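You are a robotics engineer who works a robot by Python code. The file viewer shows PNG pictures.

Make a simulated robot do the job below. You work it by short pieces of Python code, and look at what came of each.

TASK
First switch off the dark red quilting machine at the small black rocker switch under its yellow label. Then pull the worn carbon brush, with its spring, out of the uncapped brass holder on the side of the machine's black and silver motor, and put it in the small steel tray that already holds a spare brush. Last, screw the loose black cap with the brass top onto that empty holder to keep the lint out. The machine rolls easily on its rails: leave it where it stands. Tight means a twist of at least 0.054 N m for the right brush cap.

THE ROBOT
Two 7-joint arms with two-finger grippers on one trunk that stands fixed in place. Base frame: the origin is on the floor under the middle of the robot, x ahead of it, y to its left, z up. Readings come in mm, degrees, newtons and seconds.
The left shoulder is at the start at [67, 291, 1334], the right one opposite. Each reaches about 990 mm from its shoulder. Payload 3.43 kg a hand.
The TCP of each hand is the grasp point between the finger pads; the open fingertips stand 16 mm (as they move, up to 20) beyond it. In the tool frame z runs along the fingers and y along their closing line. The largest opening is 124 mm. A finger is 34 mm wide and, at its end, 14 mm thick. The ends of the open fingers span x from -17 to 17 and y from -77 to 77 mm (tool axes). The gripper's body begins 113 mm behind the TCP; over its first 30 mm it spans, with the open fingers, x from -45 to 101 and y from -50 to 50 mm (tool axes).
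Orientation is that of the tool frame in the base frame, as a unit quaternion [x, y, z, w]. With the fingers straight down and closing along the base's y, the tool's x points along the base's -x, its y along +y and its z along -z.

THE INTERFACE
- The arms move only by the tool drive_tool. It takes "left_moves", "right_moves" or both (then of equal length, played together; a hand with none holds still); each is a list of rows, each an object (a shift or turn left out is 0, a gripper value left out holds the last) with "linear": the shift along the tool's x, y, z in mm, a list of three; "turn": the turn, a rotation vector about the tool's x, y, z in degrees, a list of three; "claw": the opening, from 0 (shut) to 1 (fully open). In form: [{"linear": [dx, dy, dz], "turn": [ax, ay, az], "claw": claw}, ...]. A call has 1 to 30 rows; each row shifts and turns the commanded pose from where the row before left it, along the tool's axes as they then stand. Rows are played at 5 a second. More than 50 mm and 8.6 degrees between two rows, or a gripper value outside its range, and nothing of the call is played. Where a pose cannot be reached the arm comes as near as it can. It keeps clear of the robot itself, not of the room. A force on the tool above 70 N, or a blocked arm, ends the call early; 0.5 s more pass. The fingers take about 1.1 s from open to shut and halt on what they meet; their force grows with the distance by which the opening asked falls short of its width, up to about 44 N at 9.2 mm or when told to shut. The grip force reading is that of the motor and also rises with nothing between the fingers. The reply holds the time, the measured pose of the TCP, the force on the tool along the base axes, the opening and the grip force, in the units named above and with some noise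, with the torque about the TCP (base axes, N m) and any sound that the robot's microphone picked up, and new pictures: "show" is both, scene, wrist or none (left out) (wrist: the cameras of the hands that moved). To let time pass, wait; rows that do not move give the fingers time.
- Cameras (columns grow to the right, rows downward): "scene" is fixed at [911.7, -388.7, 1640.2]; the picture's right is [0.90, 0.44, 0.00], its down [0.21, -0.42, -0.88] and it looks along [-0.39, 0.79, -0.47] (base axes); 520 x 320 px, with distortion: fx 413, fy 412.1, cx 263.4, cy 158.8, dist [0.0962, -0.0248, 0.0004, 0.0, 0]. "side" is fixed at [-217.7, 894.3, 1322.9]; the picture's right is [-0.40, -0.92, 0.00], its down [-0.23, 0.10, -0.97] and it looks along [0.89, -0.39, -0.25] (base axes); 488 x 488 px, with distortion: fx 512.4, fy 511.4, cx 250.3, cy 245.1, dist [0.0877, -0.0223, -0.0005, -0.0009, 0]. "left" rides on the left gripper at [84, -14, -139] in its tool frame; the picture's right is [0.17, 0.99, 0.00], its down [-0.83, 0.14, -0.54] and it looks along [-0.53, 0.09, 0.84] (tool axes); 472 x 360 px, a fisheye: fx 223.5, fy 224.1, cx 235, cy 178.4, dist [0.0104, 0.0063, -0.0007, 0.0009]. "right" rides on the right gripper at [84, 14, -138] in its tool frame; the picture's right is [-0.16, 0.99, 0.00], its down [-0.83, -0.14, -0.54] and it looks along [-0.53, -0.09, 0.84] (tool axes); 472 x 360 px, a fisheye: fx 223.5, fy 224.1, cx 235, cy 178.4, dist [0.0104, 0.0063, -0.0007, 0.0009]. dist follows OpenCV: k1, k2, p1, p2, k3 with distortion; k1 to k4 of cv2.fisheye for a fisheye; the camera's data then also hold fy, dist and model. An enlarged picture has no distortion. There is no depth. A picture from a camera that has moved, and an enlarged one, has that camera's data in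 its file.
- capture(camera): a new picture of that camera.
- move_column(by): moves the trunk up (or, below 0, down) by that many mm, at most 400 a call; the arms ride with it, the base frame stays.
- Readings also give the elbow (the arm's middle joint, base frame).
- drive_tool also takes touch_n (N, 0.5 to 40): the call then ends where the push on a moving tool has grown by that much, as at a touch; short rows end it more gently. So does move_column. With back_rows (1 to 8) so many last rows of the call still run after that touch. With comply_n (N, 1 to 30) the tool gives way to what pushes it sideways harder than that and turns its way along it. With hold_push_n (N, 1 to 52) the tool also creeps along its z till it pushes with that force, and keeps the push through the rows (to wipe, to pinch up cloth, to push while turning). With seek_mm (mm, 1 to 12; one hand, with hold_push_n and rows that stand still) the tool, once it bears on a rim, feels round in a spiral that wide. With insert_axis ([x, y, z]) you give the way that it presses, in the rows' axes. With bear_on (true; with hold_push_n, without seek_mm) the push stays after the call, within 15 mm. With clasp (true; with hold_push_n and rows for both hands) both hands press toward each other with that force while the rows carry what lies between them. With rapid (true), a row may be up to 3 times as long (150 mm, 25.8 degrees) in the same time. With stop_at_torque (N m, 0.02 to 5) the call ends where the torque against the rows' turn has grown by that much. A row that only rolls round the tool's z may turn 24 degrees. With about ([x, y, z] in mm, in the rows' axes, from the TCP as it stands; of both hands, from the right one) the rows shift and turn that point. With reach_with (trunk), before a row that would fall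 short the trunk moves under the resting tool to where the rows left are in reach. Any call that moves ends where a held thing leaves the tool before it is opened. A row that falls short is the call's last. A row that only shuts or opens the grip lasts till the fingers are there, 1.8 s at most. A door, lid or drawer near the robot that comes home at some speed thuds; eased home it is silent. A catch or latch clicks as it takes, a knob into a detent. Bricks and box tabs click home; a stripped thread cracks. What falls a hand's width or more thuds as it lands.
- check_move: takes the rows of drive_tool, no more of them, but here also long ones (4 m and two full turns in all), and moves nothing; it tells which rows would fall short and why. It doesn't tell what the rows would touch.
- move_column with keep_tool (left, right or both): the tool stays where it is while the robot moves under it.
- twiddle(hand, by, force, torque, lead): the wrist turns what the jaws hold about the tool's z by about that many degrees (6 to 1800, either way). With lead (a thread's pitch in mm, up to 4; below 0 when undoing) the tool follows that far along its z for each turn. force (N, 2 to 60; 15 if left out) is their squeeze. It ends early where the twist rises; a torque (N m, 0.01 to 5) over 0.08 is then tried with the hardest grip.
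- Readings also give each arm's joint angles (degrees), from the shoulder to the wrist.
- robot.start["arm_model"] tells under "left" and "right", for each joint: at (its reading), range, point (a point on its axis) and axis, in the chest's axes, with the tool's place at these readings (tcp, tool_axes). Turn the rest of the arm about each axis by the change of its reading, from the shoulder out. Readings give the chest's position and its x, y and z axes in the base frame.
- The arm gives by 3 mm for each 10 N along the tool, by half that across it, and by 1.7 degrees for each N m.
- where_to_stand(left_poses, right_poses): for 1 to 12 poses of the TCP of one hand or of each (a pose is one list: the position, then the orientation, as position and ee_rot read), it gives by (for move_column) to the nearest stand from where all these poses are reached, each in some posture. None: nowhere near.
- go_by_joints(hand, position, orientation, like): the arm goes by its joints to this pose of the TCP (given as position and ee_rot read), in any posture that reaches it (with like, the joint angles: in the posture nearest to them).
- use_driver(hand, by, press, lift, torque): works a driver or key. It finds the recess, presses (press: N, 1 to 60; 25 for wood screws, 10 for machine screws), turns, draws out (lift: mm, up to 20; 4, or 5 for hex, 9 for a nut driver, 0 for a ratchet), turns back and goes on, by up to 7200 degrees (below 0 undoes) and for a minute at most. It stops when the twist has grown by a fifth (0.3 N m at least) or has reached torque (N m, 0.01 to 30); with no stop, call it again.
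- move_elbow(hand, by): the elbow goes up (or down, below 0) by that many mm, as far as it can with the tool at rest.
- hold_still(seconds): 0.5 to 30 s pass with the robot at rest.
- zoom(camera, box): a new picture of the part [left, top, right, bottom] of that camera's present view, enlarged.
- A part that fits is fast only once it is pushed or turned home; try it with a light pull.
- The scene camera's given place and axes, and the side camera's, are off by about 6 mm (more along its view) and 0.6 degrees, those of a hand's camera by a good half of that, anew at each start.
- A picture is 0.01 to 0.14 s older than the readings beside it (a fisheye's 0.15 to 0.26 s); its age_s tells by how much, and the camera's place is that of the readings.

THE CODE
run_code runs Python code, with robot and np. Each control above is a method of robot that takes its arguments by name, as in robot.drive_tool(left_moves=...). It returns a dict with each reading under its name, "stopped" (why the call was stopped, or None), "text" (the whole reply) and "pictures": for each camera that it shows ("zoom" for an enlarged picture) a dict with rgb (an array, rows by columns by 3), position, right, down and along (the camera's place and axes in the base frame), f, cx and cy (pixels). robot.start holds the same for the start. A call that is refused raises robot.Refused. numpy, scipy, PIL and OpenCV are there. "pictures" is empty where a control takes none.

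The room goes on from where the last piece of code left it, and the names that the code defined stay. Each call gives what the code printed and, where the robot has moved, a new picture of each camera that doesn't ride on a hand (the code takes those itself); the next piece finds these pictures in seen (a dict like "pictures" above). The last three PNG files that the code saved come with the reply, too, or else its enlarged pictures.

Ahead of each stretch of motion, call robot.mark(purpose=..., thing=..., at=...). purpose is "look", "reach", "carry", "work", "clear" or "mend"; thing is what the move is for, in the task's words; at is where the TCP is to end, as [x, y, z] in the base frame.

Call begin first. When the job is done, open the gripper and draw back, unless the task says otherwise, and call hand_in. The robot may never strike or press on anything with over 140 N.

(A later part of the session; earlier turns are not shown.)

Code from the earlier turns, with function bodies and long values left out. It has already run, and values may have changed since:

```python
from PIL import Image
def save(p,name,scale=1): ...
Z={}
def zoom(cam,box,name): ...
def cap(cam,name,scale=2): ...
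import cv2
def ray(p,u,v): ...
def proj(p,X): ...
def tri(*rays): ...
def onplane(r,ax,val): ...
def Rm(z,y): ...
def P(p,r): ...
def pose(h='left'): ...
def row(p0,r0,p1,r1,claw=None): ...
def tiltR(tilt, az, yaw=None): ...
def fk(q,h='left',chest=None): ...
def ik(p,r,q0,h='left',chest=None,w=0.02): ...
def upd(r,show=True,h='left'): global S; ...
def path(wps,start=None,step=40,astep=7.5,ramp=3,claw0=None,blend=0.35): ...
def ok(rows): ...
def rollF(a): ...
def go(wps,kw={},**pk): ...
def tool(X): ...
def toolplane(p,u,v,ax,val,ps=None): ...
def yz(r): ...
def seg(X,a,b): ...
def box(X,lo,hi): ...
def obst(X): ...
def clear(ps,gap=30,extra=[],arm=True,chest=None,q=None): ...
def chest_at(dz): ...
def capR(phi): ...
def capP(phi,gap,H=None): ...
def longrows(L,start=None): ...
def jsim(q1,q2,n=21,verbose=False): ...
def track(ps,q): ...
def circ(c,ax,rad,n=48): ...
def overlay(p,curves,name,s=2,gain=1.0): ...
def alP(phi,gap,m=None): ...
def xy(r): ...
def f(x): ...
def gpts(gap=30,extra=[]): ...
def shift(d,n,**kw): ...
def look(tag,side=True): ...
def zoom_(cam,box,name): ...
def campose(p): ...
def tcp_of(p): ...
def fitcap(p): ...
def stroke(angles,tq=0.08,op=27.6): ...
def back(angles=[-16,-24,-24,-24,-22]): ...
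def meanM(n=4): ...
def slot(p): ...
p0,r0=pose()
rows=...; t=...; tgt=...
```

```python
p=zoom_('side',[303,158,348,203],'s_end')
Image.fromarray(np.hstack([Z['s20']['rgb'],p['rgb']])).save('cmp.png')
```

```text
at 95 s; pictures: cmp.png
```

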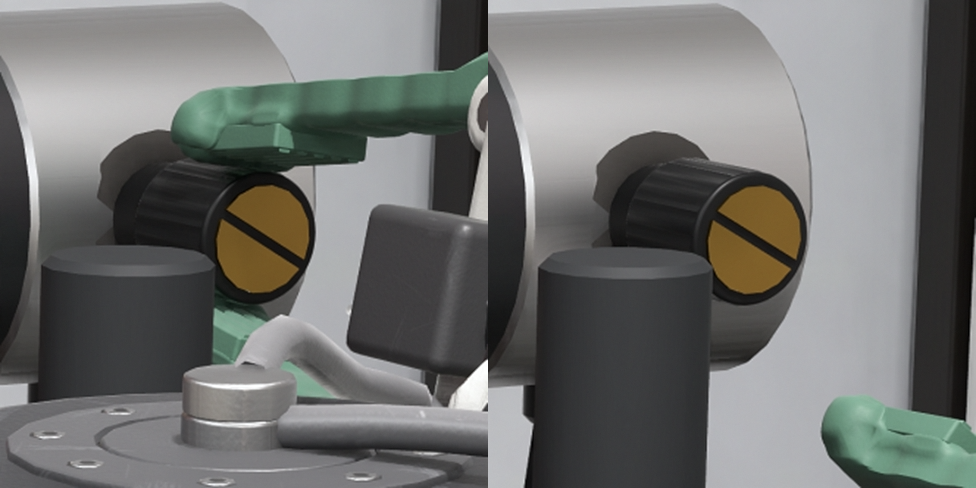

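Request:
hand_in()

```text
Handed in.
```

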